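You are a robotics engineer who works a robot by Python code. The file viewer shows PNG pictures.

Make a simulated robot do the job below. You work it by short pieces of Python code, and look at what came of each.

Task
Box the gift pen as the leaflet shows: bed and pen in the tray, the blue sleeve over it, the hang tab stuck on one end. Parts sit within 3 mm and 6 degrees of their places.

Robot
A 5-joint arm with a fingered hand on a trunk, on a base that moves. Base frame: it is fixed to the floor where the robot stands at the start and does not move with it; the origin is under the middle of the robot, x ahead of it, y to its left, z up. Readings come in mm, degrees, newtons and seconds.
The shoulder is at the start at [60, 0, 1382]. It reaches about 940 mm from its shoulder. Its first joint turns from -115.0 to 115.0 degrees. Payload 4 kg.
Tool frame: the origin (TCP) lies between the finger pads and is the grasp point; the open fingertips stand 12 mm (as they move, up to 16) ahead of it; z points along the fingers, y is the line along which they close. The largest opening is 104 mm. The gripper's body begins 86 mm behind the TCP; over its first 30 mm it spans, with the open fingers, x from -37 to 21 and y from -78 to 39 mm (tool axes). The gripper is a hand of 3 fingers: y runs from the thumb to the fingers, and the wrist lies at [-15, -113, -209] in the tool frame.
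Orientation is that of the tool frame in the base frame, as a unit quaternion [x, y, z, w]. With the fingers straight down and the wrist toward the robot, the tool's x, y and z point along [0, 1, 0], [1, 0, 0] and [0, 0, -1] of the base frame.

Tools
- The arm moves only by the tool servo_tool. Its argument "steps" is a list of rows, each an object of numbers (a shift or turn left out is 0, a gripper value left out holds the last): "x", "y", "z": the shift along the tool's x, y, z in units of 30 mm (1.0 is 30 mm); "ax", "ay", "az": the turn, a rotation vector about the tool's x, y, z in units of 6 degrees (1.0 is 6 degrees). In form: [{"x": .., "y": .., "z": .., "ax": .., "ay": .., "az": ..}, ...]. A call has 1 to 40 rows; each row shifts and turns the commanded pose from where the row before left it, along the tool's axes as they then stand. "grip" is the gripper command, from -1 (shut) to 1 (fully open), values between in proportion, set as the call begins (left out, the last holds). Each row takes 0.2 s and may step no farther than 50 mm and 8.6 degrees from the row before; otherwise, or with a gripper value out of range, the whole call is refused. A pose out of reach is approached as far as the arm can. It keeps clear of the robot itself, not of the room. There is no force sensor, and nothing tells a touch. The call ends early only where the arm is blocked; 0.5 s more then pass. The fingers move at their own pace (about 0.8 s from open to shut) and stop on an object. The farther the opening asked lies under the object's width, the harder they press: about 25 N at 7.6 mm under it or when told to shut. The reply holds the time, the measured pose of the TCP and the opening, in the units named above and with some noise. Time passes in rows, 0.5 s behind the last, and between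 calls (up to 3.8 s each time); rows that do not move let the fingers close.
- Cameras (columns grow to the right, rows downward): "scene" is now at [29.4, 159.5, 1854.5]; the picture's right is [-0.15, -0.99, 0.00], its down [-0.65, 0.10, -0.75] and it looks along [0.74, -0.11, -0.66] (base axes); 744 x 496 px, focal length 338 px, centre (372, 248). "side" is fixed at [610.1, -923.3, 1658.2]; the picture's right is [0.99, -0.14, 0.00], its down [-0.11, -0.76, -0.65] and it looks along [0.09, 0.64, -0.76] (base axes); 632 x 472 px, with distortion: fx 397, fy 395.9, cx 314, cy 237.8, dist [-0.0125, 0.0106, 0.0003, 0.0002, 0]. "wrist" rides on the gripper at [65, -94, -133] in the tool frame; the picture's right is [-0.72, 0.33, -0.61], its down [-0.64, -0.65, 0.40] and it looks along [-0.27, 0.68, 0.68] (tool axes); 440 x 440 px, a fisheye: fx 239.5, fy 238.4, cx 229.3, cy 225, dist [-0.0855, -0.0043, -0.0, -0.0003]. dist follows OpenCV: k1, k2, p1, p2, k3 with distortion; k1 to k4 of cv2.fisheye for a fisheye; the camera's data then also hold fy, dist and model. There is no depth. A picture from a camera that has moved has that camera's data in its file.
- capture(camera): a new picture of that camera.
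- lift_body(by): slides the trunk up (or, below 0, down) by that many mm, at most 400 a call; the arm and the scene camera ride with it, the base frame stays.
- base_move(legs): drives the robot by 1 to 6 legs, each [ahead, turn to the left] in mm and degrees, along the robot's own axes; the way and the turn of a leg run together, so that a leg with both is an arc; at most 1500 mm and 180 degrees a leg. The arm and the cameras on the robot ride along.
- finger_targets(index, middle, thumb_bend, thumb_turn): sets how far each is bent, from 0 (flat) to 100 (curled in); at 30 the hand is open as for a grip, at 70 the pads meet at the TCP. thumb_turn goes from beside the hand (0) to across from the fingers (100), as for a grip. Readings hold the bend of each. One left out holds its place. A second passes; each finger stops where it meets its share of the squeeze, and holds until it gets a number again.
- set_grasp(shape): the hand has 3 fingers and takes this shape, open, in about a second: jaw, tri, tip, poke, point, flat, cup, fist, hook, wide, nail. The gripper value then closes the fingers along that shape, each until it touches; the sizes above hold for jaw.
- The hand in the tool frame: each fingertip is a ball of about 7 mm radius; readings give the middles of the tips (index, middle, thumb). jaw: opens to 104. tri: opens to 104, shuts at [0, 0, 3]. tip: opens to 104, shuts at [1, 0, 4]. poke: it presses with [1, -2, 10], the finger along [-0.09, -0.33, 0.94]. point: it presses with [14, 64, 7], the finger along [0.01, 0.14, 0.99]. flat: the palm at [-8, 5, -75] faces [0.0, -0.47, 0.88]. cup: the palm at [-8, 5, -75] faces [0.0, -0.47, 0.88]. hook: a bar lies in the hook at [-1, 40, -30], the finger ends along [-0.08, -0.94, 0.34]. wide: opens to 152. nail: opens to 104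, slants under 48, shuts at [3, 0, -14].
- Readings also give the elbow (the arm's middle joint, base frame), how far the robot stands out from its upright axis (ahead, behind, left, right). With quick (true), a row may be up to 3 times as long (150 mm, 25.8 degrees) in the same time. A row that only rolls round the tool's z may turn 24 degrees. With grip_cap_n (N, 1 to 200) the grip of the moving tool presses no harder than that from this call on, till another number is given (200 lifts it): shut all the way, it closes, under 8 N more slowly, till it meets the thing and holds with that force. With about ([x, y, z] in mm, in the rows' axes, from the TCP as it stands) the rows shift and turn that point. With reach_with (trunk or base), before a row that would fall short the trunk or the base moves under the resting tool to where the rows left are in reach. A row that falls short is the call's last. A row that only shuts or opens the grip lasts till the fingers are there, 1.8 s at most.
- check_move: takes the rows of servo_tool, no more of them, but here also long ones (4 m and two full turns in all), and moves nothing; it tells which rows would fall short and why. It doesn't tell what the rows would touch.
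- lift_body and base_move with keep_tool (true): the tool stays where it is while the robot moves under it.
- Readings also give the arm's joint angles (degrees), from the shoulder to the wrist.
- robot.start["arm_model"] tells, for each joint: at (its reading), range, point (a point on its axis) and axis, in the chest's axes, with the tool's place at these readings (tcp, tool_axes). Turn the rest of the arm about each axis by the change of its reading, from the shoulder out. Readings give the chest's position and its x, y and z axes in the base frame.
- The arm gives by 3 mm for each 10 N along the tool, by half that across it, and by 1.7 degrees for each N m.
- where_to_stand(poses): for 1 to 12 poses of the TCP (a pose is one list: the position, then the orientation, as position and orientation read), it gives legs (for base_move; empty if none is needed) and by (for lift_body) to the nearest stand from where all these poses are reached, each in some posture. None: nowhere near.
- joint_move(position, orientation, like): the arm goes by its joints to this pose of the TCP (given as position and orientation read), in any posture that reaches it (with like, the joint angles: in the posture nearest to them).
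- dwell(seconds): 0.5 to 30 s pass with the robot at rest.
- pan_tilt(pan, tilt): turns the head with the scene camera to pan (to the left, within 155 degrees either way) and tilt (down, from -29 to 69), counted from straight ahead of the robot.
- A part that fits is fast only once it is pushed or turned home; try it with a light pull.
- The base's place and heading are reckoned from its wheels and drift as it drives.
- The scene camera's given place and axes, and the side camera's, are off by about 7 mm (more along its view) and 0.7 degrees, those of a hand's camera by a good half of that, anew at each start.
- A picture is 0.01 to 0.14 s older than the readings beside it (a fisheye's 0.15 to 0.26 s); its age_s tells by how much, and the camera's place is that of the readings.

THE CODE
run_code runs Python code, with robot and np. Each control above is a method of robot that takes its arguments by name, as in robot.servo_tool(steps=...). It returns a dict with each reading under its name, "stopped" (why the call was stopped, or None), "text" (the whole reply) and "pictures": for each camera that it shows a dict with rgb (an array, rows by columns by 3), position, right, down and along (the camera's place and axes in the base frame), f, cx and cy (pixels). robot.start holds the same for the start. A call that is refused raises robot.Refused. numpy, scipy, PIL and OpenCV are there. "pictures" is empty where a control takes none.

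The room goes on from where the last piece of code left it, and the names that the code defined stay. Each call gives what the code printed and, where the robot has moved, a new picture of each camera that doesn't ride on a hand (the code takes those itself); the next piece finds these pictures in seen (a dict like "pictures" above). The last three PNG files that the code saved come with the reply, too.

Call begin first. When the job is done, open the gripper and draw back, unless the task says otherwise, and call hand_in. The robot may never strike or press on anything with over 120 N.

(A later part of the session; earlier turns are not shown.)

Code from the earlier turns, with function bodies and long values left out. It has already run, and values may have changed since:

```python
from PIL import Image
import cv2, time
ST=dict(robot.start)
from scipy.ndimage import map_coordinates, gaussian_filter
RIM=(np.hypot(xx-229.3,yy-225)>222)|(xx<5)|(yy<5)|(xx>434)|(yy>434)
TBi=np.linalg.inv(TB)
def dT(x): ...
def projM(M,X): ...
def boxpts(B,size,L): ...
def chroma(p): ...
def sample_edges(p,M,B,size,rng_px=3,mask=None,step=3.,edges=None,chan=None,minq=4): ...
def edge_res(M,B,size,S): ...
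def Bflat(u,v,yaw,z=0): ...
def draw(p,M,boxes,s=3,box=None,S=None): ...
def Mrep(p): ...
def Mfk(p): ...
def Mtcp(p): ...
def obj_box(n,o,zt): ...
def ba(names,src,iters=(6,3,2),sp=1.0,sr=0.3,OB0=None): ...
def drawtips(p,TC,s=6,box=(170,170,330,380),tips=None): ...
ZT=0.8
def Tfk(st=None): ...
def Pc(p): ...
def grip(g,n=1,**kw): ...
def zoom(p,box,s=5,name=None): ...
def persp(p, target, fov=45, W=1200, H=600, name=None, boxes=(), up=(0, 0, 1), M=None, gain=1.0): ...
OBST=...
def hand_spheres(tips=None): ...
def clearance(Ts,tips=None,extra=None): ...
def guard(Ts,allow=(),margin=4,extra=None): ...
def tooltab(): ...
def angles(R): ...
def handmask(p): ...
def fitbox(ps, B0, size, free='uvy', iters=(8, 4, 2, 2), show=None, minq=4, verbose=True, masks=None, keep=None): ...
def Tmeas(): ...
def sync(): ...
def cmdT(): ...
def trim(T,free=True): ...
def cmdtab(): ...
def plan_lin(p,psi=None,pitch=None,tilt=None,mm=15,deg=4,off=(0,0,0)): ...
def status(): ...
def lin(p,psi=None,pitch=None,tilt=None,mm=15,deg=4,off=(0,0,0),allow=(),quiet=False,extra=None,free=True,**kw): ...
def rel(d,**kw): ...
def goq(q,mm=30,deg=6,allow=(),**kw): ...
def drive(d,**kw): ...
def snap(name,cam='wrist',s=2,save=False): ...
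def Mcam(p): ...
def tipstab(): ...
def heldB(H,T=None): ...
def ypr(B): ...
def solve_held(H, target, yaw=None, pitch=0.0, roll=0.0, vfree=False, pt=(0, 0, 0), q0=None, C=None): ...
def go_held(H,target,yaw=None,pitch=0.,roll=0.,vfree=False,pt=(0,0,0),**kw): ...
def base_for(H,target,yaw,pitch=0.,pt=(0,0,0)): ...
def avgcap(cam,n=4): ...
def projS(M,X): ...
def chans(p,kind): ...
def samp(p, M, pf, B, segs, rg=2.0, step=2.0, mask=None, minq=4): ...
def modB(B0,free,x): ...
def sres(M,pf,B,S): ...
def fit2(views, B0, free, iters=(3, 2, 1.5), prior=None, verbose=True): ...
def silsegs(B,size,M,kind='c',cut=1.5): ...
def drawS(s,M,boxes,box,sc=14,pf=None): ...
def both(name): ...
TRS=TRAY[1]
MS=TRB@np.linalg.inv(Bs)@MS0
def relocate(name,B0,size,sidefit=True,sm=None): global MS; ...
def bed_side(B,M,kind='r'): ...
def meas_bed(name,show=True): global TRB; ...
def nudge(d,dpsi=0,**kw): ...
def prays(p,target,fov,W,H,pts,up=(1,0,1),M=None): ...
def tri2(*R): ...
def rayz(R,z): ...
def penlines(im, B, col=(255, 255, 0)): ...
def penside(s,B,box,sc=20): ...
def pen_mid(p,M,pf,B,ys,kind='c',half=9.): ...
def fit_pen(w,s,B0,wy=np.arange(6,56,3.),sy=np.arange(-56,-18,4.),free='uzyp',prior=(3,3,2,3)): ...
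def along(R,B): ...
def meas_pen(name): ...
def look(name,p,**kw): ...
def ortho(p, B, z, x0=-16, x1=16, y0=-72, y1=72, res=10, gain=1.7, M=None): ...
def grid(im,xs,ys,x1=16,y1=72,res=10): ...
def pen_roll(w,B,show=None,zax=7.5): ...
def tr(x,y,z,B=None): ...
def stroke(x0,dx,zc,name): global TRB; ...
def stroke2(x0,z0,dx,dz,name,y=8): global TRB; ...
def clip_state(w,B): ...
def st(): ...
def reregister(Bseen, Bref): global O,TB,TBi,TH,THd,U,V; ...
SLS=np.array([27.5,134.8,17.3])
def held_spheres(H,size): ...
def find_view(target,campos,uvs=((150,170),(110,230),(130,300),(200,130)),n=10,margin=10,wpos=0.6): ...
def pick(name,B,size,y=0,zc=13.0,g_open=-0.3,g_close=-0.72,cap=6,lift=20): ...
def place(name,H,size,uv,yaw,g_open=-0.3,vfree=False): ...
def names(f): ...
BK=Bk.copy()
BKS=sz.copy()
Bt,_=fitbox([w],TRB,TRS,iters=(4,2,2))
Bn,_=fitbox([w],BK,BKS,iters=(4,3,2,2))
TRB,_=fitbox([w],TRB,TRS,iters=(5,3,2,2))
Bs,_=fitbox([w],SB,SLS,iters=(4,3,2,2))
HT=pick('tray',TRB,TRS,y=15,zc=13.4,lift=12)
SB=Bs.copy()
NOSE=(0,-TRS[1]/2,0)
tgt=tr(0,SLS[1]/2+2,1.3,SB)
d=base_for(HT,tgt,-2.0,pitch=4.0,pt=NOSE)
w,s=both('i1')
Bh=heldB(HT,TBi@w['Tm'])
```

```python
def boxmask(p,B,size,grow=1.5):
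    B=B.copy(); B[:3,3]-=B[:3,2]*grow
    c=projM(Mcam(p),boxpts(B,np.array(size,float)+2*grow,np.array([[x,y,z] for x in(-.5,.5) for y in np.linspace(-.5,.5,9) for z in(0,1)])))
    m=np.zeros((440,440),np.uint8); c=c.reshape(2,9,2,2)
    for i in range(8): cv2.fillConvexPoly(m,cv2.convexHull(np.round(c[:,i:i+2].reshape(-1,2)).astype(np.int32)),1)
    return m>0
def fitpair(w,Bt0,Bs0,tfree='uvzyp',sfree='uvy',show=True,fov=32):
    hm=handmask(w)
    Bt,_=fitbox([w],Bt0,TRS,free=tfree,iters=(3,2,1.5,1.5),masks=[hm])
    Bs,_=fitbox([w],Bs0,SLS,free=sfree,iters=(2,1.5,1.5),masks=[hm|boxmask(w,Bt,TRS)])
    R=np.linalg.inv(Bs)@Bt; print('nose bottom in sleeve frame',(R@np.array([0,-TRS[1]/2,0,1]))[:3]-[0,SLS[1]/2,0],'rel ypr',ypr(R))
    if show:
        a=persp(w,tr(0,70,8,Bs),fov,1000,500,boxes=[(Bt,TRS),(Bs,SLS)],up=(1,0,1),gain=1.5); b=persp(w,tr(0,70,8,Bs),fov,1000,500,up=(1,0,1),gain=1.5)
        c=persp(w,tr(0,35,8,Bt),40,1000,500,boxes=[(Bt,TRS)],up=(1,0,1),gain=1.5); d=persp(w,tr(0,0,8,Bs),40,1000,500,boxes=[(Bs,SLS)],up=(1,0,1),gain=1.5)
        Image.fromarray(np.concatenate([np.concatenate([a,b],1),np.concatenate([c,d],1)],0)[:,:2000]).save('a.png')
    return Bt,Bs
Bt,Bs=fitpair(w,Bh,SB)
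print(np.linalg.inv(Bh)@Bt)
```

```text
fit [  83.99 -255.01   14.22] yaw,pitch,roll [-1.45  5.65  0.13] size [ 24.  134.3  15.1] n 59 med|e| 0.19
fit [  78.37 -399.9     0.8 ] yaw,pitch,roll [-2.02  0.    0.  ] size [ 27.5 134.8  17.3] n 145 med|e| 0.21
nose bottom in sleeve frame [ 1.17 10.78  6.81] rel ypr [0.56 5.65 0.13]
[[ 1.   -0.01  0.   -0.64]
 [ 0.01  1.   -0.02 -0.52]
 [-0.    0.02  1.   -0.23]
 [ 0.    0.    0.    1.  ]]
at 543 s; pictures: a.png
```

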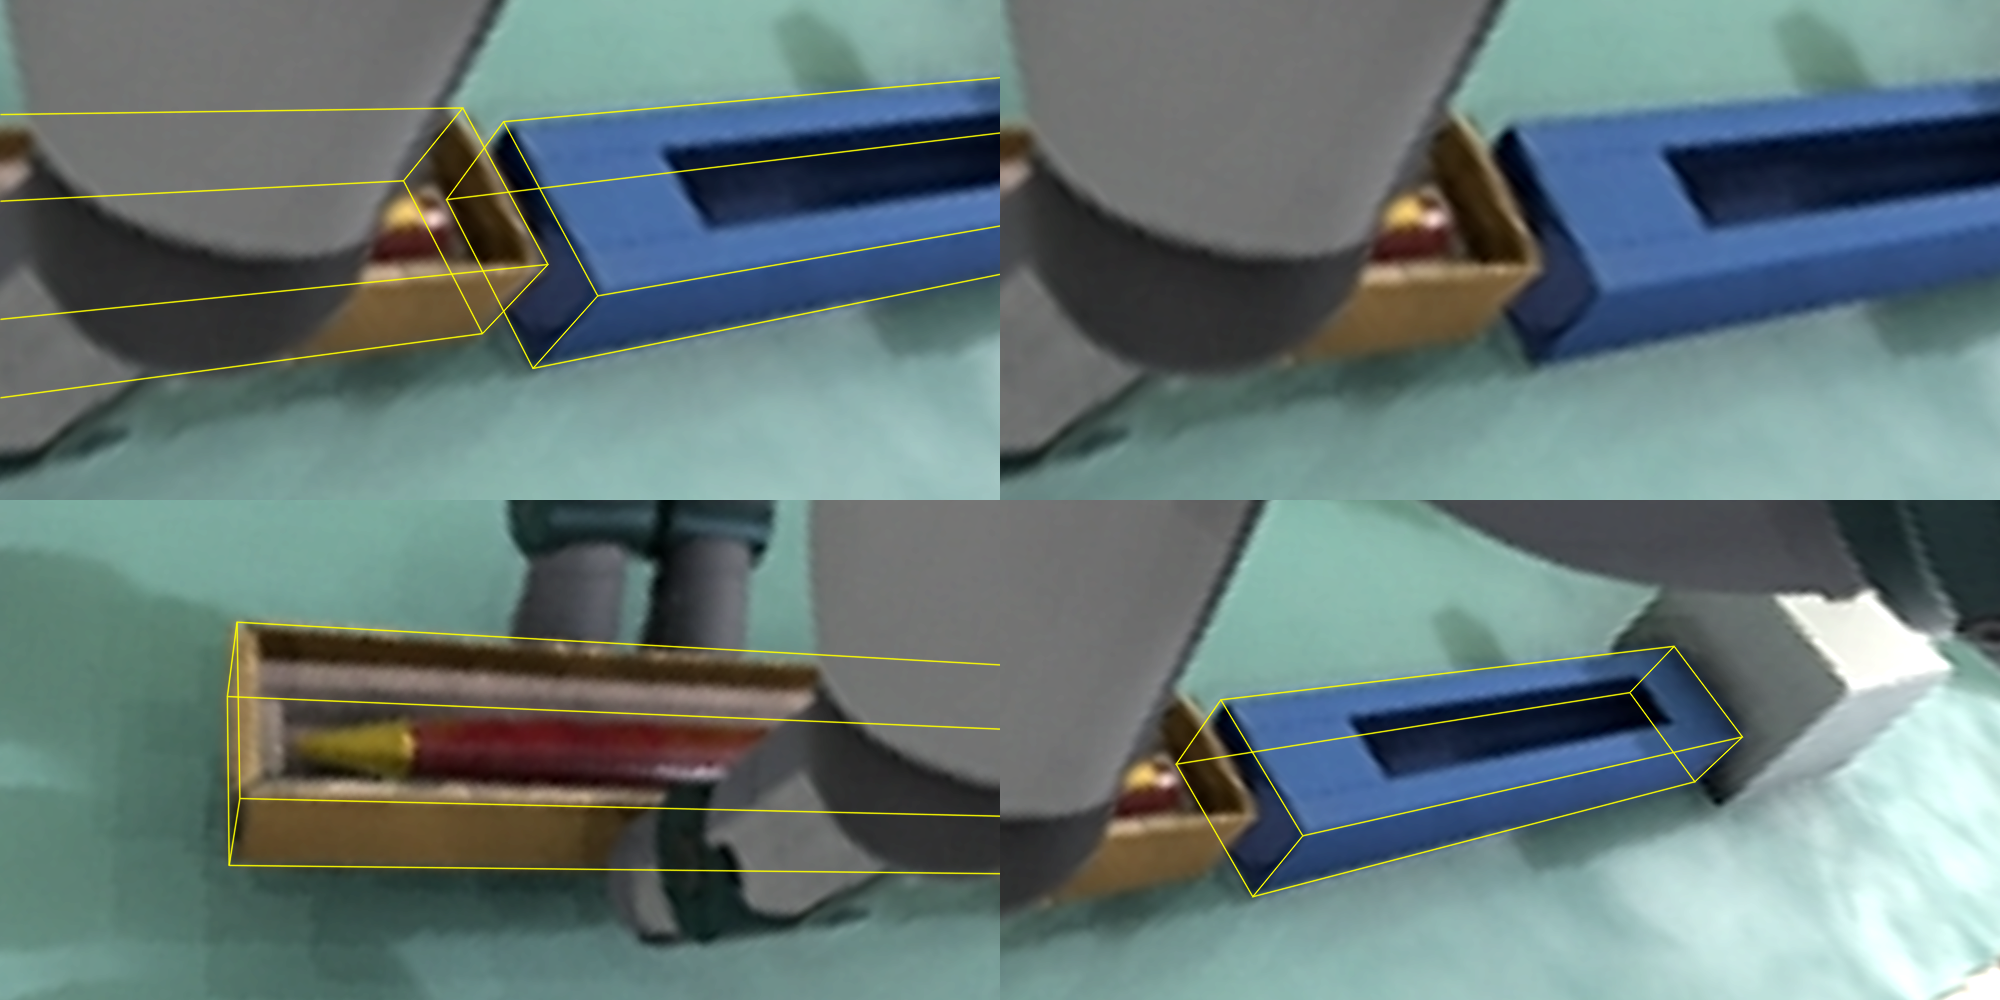

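```python
box=(140,200,380,380); sc=7
im=zoom(w,box,sc).copy(); hm=handmask(w)[box[1]:box[3],box[0]:box[2]]
cs,_=cv2.findContours(cv2.resize(hm.astype(np.uint8),None,fx=sc,fy=sc,interpolation=cv2.INTER_NEAREST),cv2.RETR_LIST,cv2.CHAIN_APPROX_SIMPLE)
im=np.clip(im*1.4,0,255).astype(np.uint8); cv2.drawContours(im,cs,-1,(255,0,0),1)
for x in range(140,380,20): cv2.putText(im,str(x),((x-140)*sc,12),0,0.45,(255,255,0),1); cv2.line(im,((x-140)*sc,0),((x-140)*sc,25),(255,255,0),1)
for y in range(200,380,20): cv2.putText(im,str(y),(0,(y-200)*sc+12),0,0.45,(255,255,0),1); cv2.line(im,(0,(y-200)*sc),(40,(y-200)*sc),(255,255,0),1)
Image.fromarray(im).save('a.png')
```

```text
at 543 s; pictures: a.png
```

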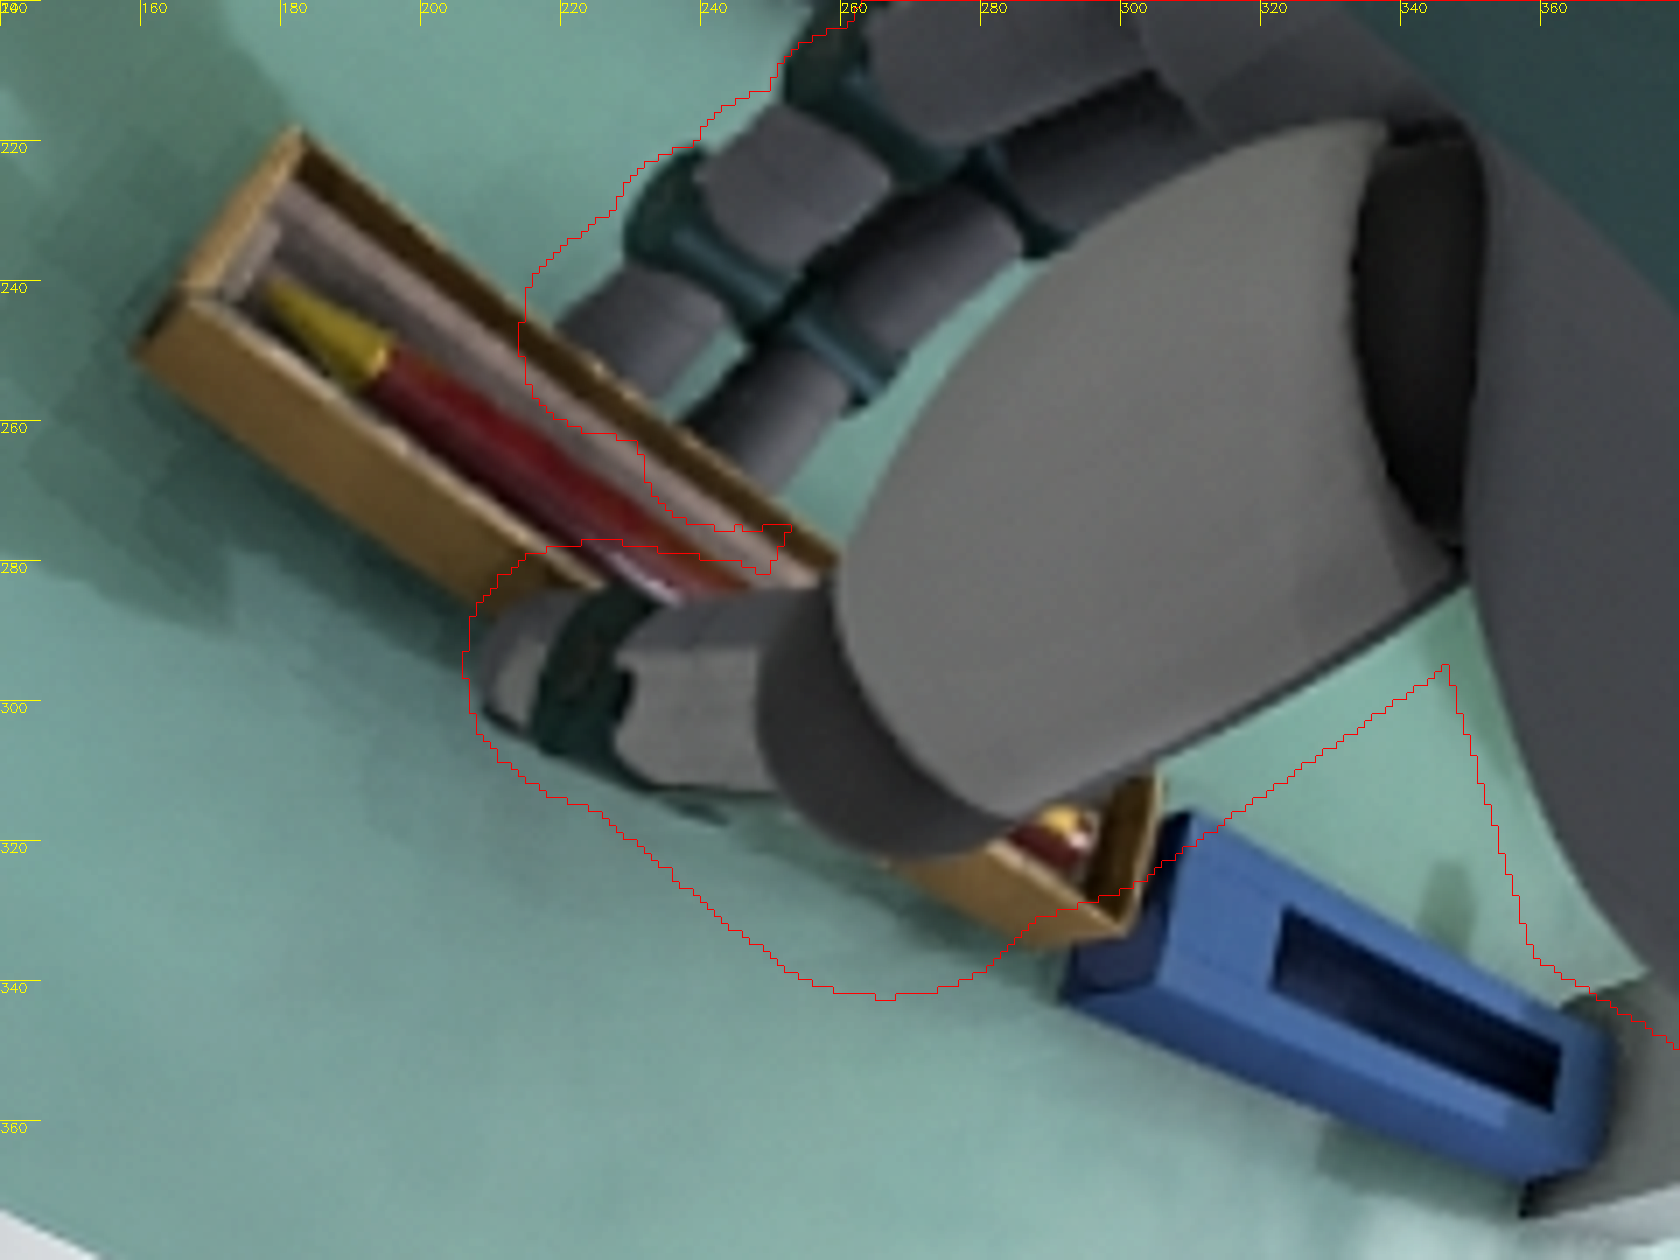

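```python
TM=np.zeros((440,440),np.uint8)
cv2.fillPoly(TM,[np.array([(205,283),(256,279),(261,269),(279,242),(300,226),(335,213),(440,240),(440,400),(378,342),(358,316),(349,289),(306,312),(286,321),(275,325),(262,325),(249,316),(230,316),(206,305)],np.int32)],1)
cv2.fillPoly(TM,[np.array([(214,250),(228,222),(255,200),(320,200),(300,240),(256,276),(250,278)],np.int32)],1)
TM=(TM>0)|RIM
def fitpair(w,Bt0,Bs0,tfree='uvzyp',sfree='uvy',show=True,fov=32,hidenose=False):
    hm=TM
    Bt,_=fitbox([w],Bt0,TRS,free=tfree,iters=(3,2,1.5,1.5),masks=[hm|boxmask(w,Bs0,SLS) if hidenose else hm])
    Bs,_=fitbox([w],Bs0,SLS,free=sfree,iters=(2,1.5,1.5),masks=[hm|boxmask(w,Bt,TRS)])
    R=np.linalg.inv(Bs)@Bt; print('nose bottom in sleeve frame',(R@np.array([0,-TRS[1]/2,0,1]))[:3]-[0,SLS[1]/2,0],'rel ypr',ypr(R))
    if show:
        a=persp(w,tr(0,70,8,Bs),fov,1000,500,boxes=[(Bt,TRS),(Bs,SLS)],up=(1,0,1),gain=1.5); b=persp(w,tr(0,70,8,Bs),fov,1000,500,up=(1,0,1),gain=1.5)
        c=persp(w,tr(0,35,8,Bt),40,1000,500,boxes=[(Bt,TRS)],up=(1,0,1),gain=1.5); d=persp(w,tr(0,0,8,Bs),40,1000,500,boxes=[(Bs,SLS)],up=(1,0,1),gain=1.5)
        Image.fromarray(np.concatenate([np.concatenate([a,b],1),np.concatenate([c,d],1)],0)[:,:2000]).save('a.png')
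    return Bt,Bs
Bt,Bs=fitpair(w,Bt,Bs)
print(np.linalg.inv(Bh)@Bt)
Bx,sz=fitbox([w],Bs,SLS,free='uvyWH',iters=(2,1.5,1.5),masks=[TM|boxmask(w,Bt,TRS)])
```

```text
fit [  83.71 -254.98   14.23] yaw,pitch,roll [-2.    5.3   0.13] size [ 24.  134.3  15.1] n 75 med|e| 0.13
fit [  78.36 -399.79    0.8 ] yaw,pitch,roll [-2.  0.  0.] size [ 27.5 134.8  17.3] n 148 med|e| 0.21
nose bottom in sleeve frame [ 0.29 10.64  7.23] rel ypr [0.   5.3  0.13]
[[ 1.    0.   -0.   -0.91]
 [-0.    1.   -0.01 -0.5 ]
 [ 0.    0.01  1.   -0.23]
 [ 0.    0.    0.    1.  ]]
fit [  78.4  -400.09    0.8 ] yaw,pitch,roll [-1.99  0.    0.  ] size [ 27.19 134.8   17.13] n 148 med|e| 0.03
at 543 s; pictures: a.png
```

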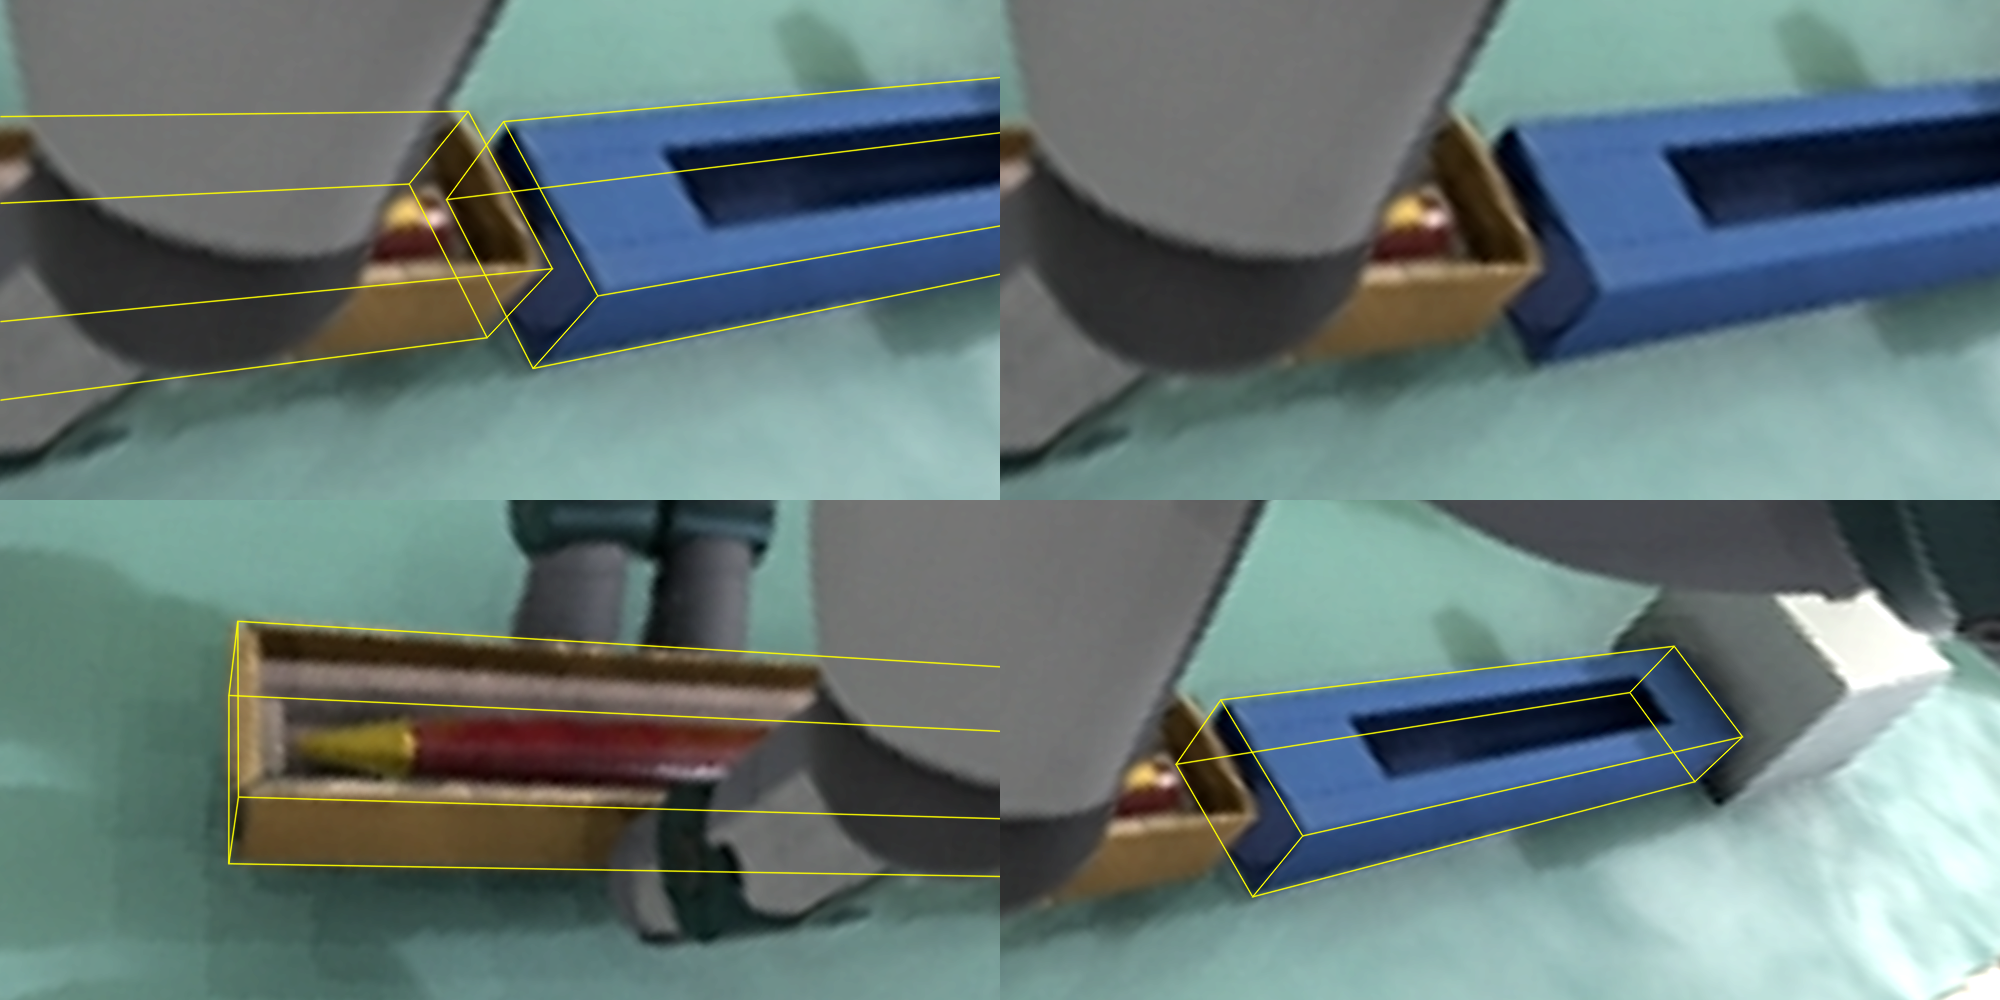

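```python
HT=np.linalg.inv(TBi@w['Tm'])@Bt; SLS2=np.array([27.2,134.8,17.15]); SB=Bx.copy()
def nosefeat(w,H):
    # offsets (px) of the nose's edges and of the tail's edges from the in-hand model
    B=TBi@w['Tm']@H; a,L,h=TRS[0]/2,TRS[1]/2,TRS[2]
    segs=[((-a,-L+2,0),(-a,-L+17,0),'c'),((-a,-L,2),(-a,-L,h-2),'c'),((-a+2,-L,h),(a-3,-L,h),'c'),((-a,L-3,0),(-a,L-30,0),'c'),((a,L-3,h),(a,L-30,h),'c'),((-a+2,L,h),(a-2,L,h),'c')]
    M=Mcam(w); S=samp(w,M,projM,B,segs,2.5,1.,TM); e=sres(M,projM,B,S)
    return np.array([np.median(e[S[:,7]==i]) if (S[:,7]==i).any() else np.nan for i in range(len(segs))])
print(nosefeat(w,HT))
for z in (5,3.5,2.5,1.5,0.5):
    go_held(HT,tr(0,SLS[1]/2+9,z,SB),yaw=-2.0,pitch=None,pt=NOSE,mm=2,quiet=True,free=z>3,allow=('table',))
    w=avgcap('wrist',3); Bh=heldB(HT,TBi@w['Tm']); print(z,'meas nose z',round(tr(*NOSE,Bh)[2]-ZT,2),nosefeat(w,HT))
persp(w,tr(0,70,8,SB),32,1300,700,'a.png',boxes=[(Bh,TRS),(SB,SLS2)],up=(1,0,1),gain=1.5)
persp(w,tr(0,70,8,SB),32,1300,700,'b.png',up=(1,0,1),gain=1.5)
```

```text
[-0.    0.95 -0.1  -0.01  0.02  1.52]
held -> [  83.39 -256.9    11.83] [-2.    5.15 -0.  ]
5 meas nose z 4.68 [ 0.26  0.03 -1.4   0.51  0.27  1.62]
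held -> [  83.39 -256.9    10.32] [-2.    5.14 -0.  ]
3.5 meas nose z 3.27 [ 0.26 -0.01 -1.43  0.52  0.28  1.51]
held -> [  83.39 -256.9     9.33] [-2.    5.15 -0.  ]
2.5 meas nose z 1.53 [ 0.27  0.01 -1.41  0.5   0.48  1.72]
held -> [  83.39 -256.9     8.33] [-2.    5.15  0.  ]
1.5 meas nose z 1.6 [ 0.43  0.01 -1.25  0.51  0.27  1.53]
held -> [  83.39 -256.9     7.33] [-2.    5.15  0.  ]
0.5 meas nose z 0.92 [ 0.24  0.07 -1.31  0.51  0.5   1.61]
at 546 s; pictures: scene, side, a.png, b.png
```

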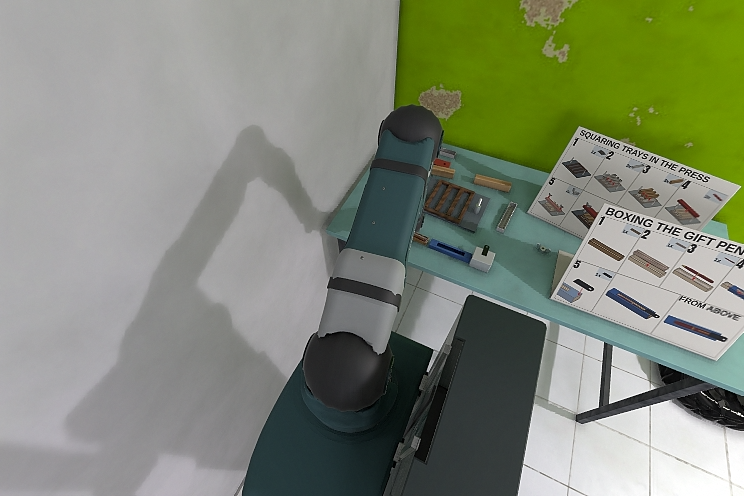

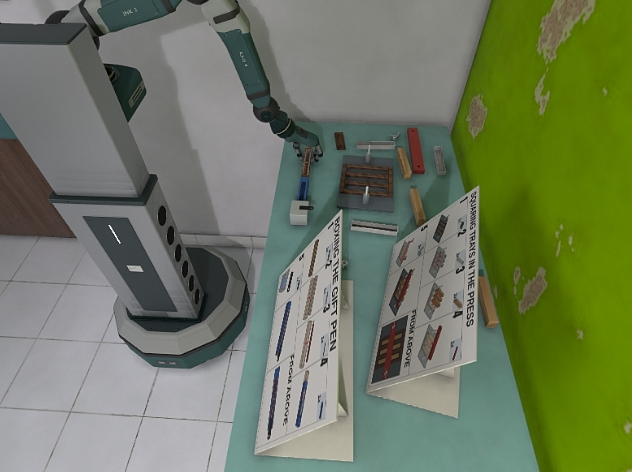

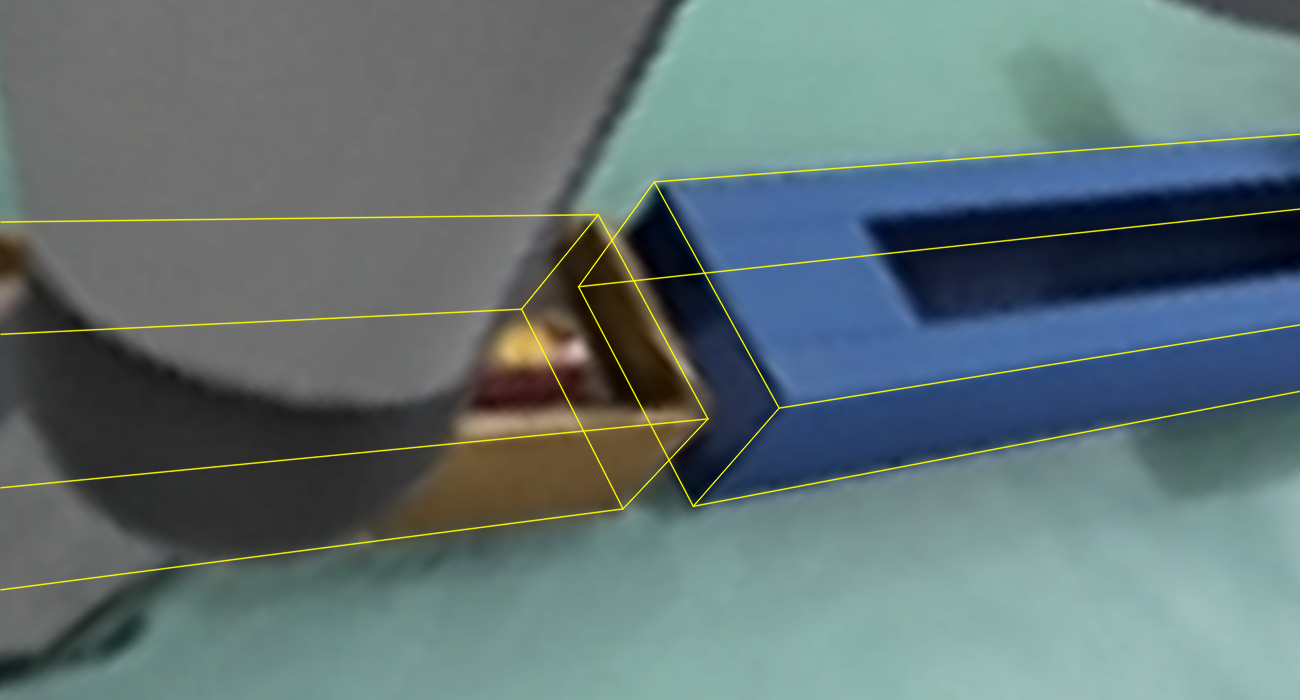

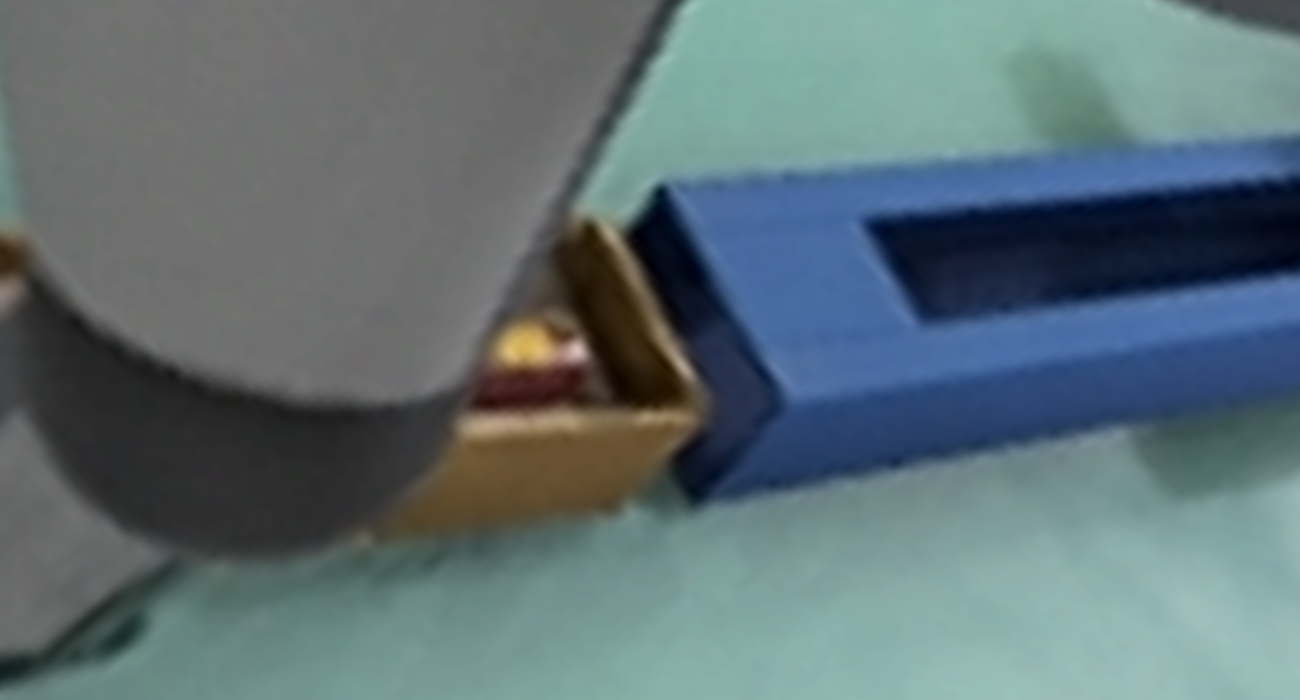

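```python
for z in (-0.3,-1.1,-1.9):
    go_held(HT,tr(0,SLS[1]/2+9,z,SB),yaw=-2.0,pitch=None,pt=NOSE,mm=2,quiet=True,free=False,allow=('table',))
    w=avgcap('wrist',3); Bh=heldB(HT,TBi@w['Tm']); f=nosefeat(w,HT); print(z,'meas nose z',round(tr(*NOSE,Bh)[2]-ZT,2),f)
    if abs(f[2]+1.33)>0.5: break
persp(w,tr(0,70,8,SB),32,1300,700,'a.png',boxes=[(Bh,TRS),(SB,SLS2)],up=(1,0,1),gain=1.5)
persp(w,tr(0,70,8,SB),32,1300,700,'b.png',up=(1,0,1),gain=1.5)
```

```text
held -> [  83.39 -256.9     6.53] [-2.    5.15 -0.  ]
-0.3 meas nose z -0.26 [-1.51  1.48 -1.76 -0.29 -0.49  1.99]
held -> [  83.39 -256.9     5.73] [-2.    5.15 -0.  ]
-1.1 meas nose z -1.68 [-1.5   1.51 -1.83 -0.46 -0.49  1.99]
held -> [  83.39 -256.9     4.93] [-2.    5.15 -0.  ]
-1.9 meas nose z -1.68 [-1.53  1.47 -1.77 -0.48 -0.49  1.99]
at 548 s; pictures: scene, side, a.png, b.png
```

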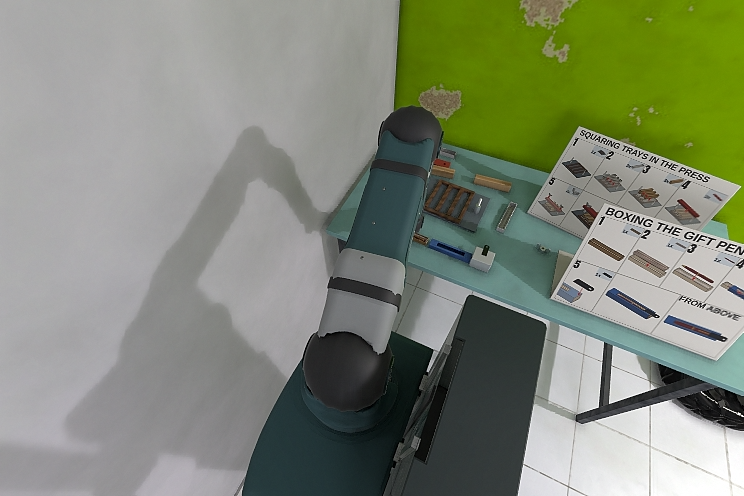

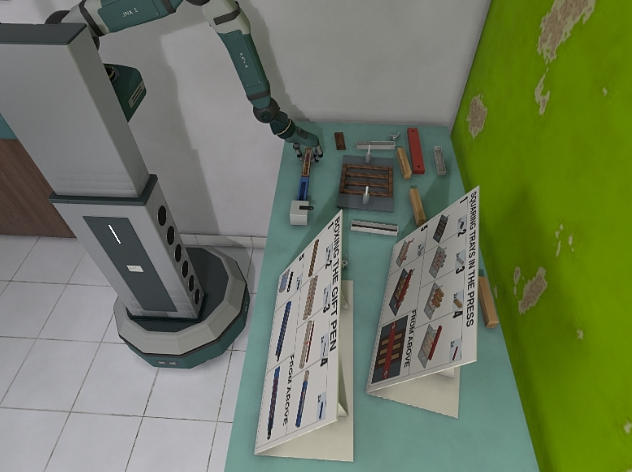

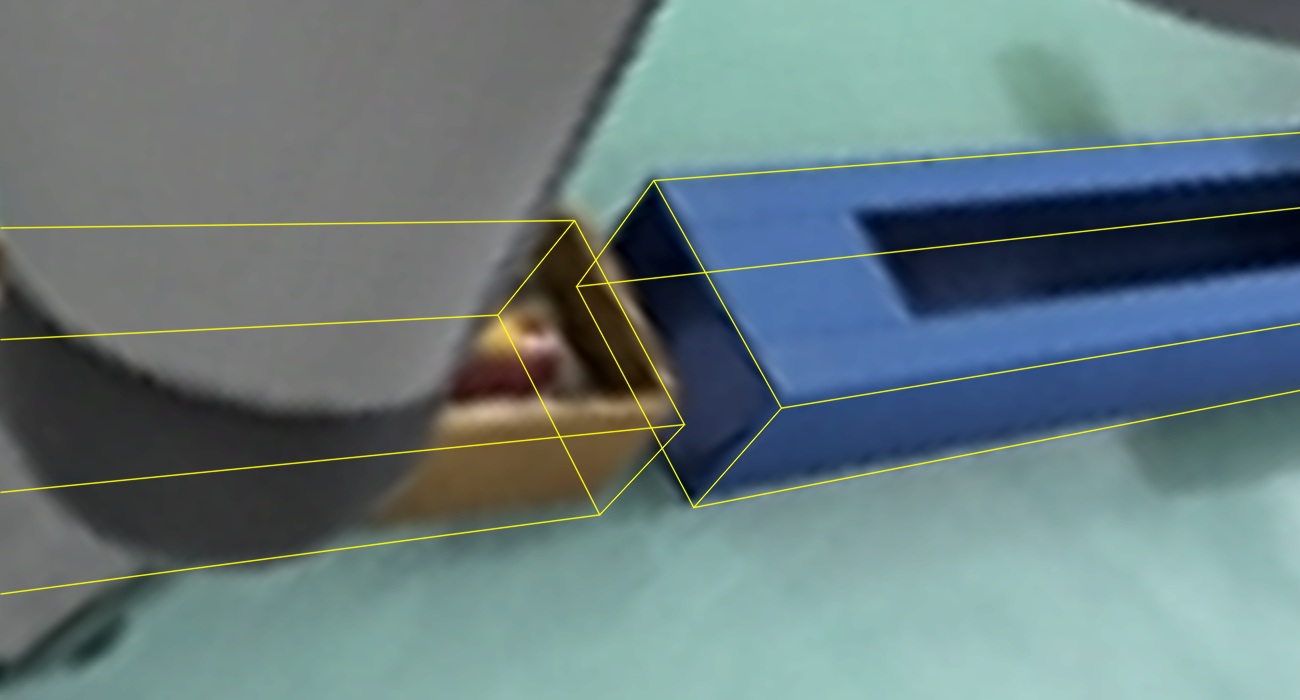

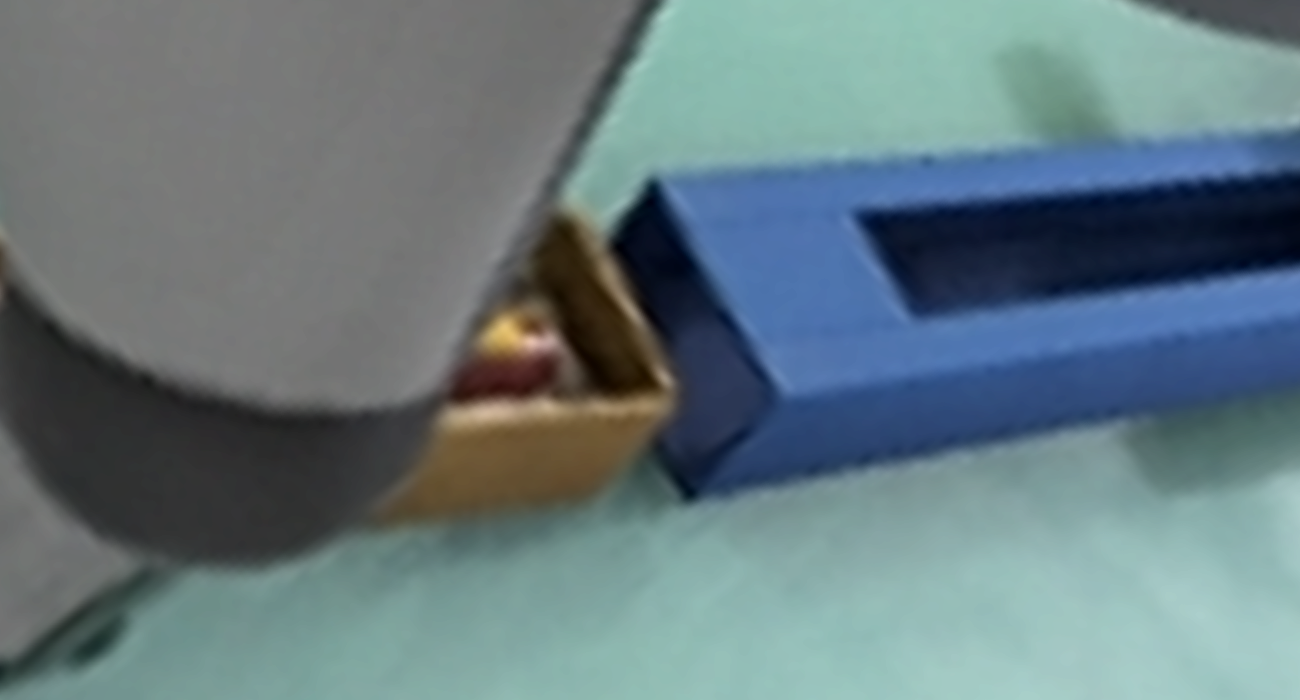

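```python
w,s=both('i2'); Bh=heldB(HT,TBi@w['Tm'])
Bs,_=fitbox([w],SB,SLS2,iters=(2,1.5,1.5),masks=[TM|boxmask(w,Bh,TRS,3)])
a,L,h=TRS[0]/2,TRS[1]/2,TRS[2]
TSEG=[((-a,-L+2,0),(-a,-L+17,0),'c'),((-a,-L,2),(-a,-L,h-2),'c'),((-a+2,-L,h),(a-3,-L,h),'c'),((-a,L-3,0),(-a,L-40,0),'c'),((a,L-3,h),(a,L-70,h),'c'),((-a+2,L,h),(a-2,L,h),'c'),((-a,L,2),(-a,L,h-2),'c')]
for fr in ('uvzyp','uvyp','uvzypr'):
    B=fit2([(w,Mcam(w),projM,TSEG,TM,.3)],Bh,fr,iters=(3,2,1.5)); print(fr,(np.linalg.inv(Bs)@B@np.r_[NOSE,1])[:3]-[0,67.4,0])
print(np.array(ST['fingertips']),ST['bend'])
Image.fromarray(drawS(s,MS,[(Bh,TRS),(Bs,SLS2)],np.array([280,135,335,215]),12)).save('b.png')
persp(w,tr(0,-10,8,Bh),60,1600,600,'a.png',boxes=[(B,TRS),(Bs,SLS2)],up=(1,0,1),gain=1.5)
```

```text
fit [  79.12 -398.83    0.8 ] yaw,pitch,roll [-1.99  0.    0.  ] size [ 27.2  134.8   17.15] n 148 med|e| 0.02
fit [  83.74 -255.56    6.72] ypr [-1.89  3.62  0.12]
     [(0, 7, 0.04), (1, 5, 0.95), (2, 9, -0.05), (3, 18, 0.01), (4, 14, 0.0), (5, 10, -0.01), (6, 2, -1.31)]
uvzyp [-0.24  8.94  1.68]
fit [  84.54 -255.86    5.27] ypr [-2.49  2.59  0.12]
     [(0, 7, 0.05), (1, 5, 0.93), (2, 9, -0.22), (3, 18, -0.13), (4, 14, 0.53), (5, 10, -0.01), (6, 2, -1.32)]
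uvyp [-0.13  8.59  1.44]
fit [  83.79 -255.57    6.66] ypr [-1.94  3.55 -0.11]
     [(0, 7, 0.04), (1, 5, 0.99), (2, 9, -0.06), (3, 18, -0.01), (4, 14, 0.0), (5, 10, -0.0), (6, 1, -1.35)]
uvzypr [-0.25  8.92  1.71]
[[  9.   17.7   4.7]
 [ -7.6  17.2   2.6]
 [  0.4 -18.8   2.8]] [62.0, 63.0, 62.0, 100.0]
at 548 s; pictures: scene, side, b.png, a.png
```

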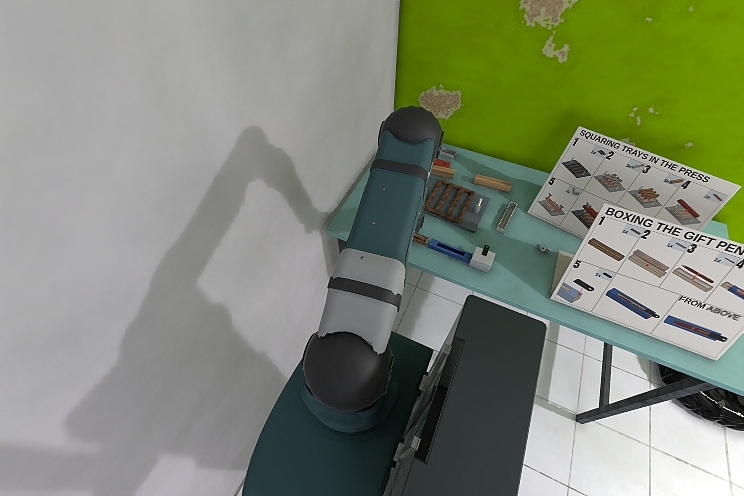

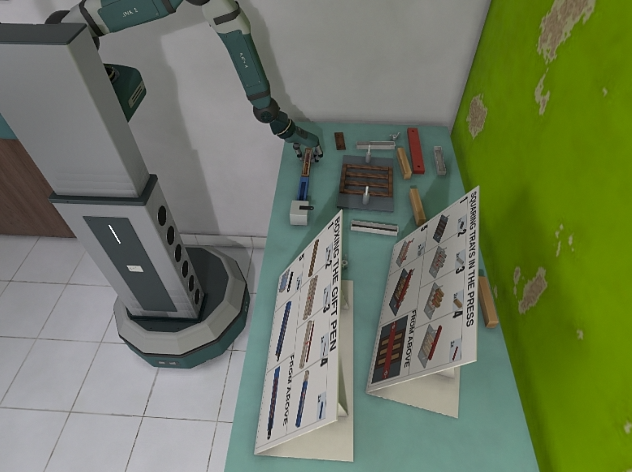

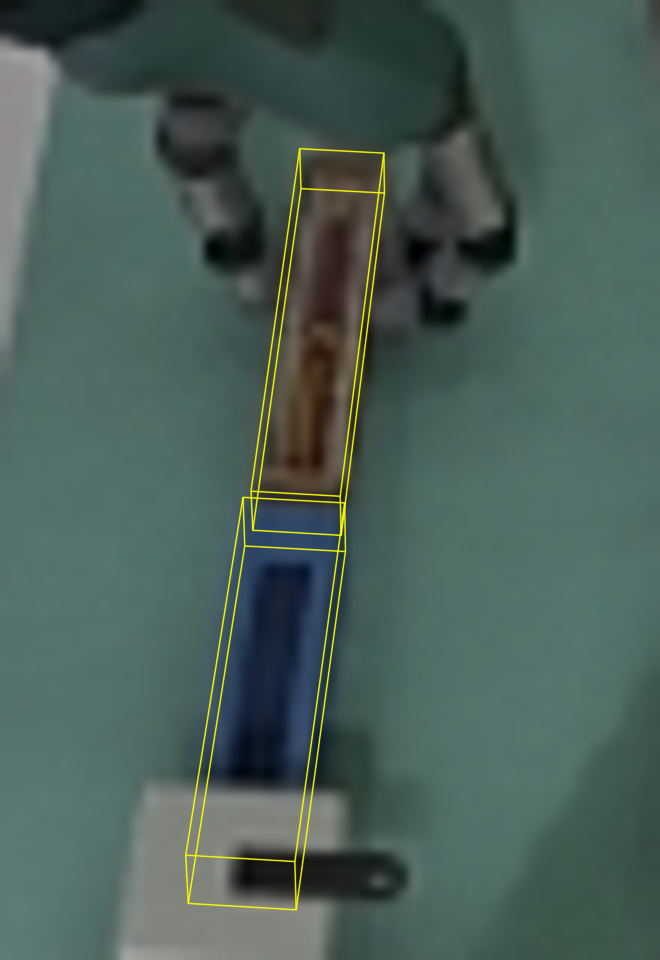

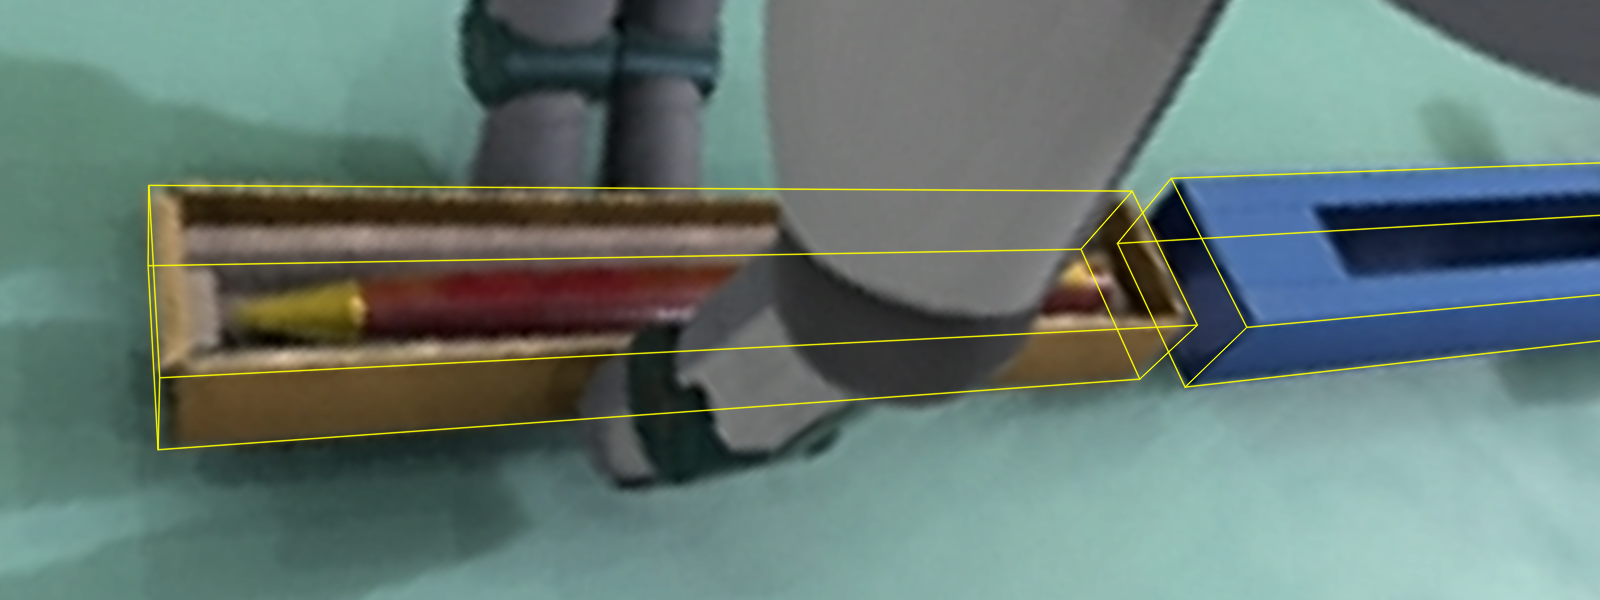

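```python
aS,LS,hS=SLS2[0]/2,SLS2[1]/2,SLS2[2]
SSEG_S=[((-aS,LS-5,hS),(-aS,-LS+45,hS),'c'),((aS,LS-5,hS),(aS,-LS+45,hS),'c')]
def sideprof(s,M,B,ys,z,xr=22,step=0.25):
    xs=np.arange(-xr,xr+step/2,step); out=[]
    for y in ys:
        L=np.c_[xs,np.full_like(xs,y),np.full_like(xs,z)]; uv=projS(M,L@B[:3,:3].T+B[:3,3])
        out.append(np.stack([map_coordinates(s['rgbf'][...,c],[uv[:,1],uv[:,0]],order=3) for c in range(3)],-1))
    return xs,np.mean(out,0)
def sidecentre(s,M,B,ys,z,kind):
    xs,P=sideprof(s,M,B,ys,z); n=P/P.sum(1,keepdims=True)
    f=(n[:,2]-n[:,1]) if kind=='blue' else (n[:,0]-n[:,1])
    bg=(f[:12].mean()+f[-12:].mean())/2; f=f-bg
    lev=0.5*np.mean(f[(np.abs(xs-xs[np.argmax(np.convolve(f,np.ones(100),'same'))])>6.5)&(np.abs(xs-xs[np.argmax(np.convolve(f,np.ones(100),'same'))])<9)])
    i=np.where(f>lev)[0]; i0,i1=i[0],i[-1]
    x0=np.interp(lev,[f[i0-1],f[i0]],[xs[i0-1],xs[i0]]); x1=np.interp(lev,[f[i1+1],f[i1]],[xs[i1+1],xs[i1]])
    return (x0+x1)/2,x1-x0
s=avgcap('side',6)
for y0,y1,kind in [(-10,20,'blue'),(20,42,'blue'),(42,62,'blue'),(84,100,'tray'),(100,125,'tray'),(185,205,'tray')]:
    print(y0,y1,kind,np.round(sidecentre(s,MS,Bs,np.arange(y0,y1,1.),16.5 if kind=='blue' else 16+max(0,y0-76)*.06,kind),2))
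print(MS[:3,3])
```

```text
-10 20 blue [ 1.73 27.95]
20 42 blue [ 1.75 27.85]
42 62 blue [ 1.2  27.91]
84 100 tray [ 1.55 24.3 ]
100 125 tray [ 1.57 24.98]
185 205 tray [ 2.09 23.55]
[  159.39 -1297.77   858.2 ]
at 548 s; pictures: none, as the robot has not moved
```

```python
Bt=fit2([(w,Mcam(w),projM,TSEG,TM,.3)],Bh,'uvzyp',iters=(3,2,1.5),verbose=False); HT=np.linalg.inv(TBi@w['Tm'])@Bt; SB=Bs.copy()
def meas(show=True,segs=None,side=True,fov=30):
    global w,Bt,Bs,SB
    w=avgcap('wrist',4); Bh=heldB(HT,TBi@w['Tm'])
    Bs,_=fitbox([w],SB,SLS2,iters=(2,1.5,1.5),masks=[TM|boxmask(w,Bh,TRS,3)])
    Bt=fit2([(w,Mcam(w),projM,segs or TSEG,TM,.3)],Bh,'uvzyp',iters=(3,2,1.5))
    R=np.linalg.inv(Bs)@Bt; print('nose',(R@np.r_[NOSE,1])[:3]-[0,67.4,0],'ypr',ypr(R),'| model nose',(np.linalg.inv(Bs)@Bh@np.r_[NOSE,1])[:3]-[0,67.4,0])
    if side:
        s=avgcap('side',4); yn=(R@np.r_[NOSE,1])[1]
        try: print('side: sleeve',np.round(sidecentre(s,MS,Bs,np.arange(0,60,1.),16.5,'blue'),2),'tray',np.round(sidecentre(s,MS,Bs,np.arange(max(yn,67)+8,max(yn,67)+35,1.),17,'tray'),2))
        except Exception as e: print('side',e)
    if show:
        A=persp(w,tr(0,66,8,Bs),fov,1000,560,boxes=[(Bt,TRS),(Bs,SLS2)],up=(1,0,1),gain=1.5); Bq=persp(w,tr(0,66,8,Bs),fov,1000,560,up=(1,0,1),gain=1.5)
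        Image.fromarray(np.concatenate([A,Bq],1)).save('a.png')
def adv(dy,dx=0,dz=0,dyaw=0,mm=2):
    B=heldB(HT); n=tr(*NOSE,B)+SB[:3,:3]@np.array([dx,-dy,dz])
    go_held(HT,n,yaw=ypr(B)[0]+dyaw,pitch=None,pt=NOSE,mm=mm,quiet=True,free=False,allow=('table','sleeve'))
adv(6); meas()
```

```text
held -> [  83.07 -262.15    5.86] [-1.82  3.08 -0.  ]
fit [  78.97 -401.48    0.8 ] yaw,pitch,roll [-2.03  0.    0.  ] size [ 27.2  134.8   17.15] n 145 med|e| 0.03
fit [  83.42 -262.45    6.1 ] ypr [-2.06  2.93 -0.23]
     [(0, 7, 0.02), (1, 5, 1.06), (2, 9, -0.13), (3, 18, -0.0), (4, 14, -0.03), (5, 10, -0.01)]
nose [-0.51  4.64  1.86] ypr [-0.03  2.93 -0.23] | model nose [-0.34  4.7   1.71]
side: sleeve [ 1.63 28.06] tray [ 1.54 24.96]
at 549 s; pictures: scene, side, a.png
```

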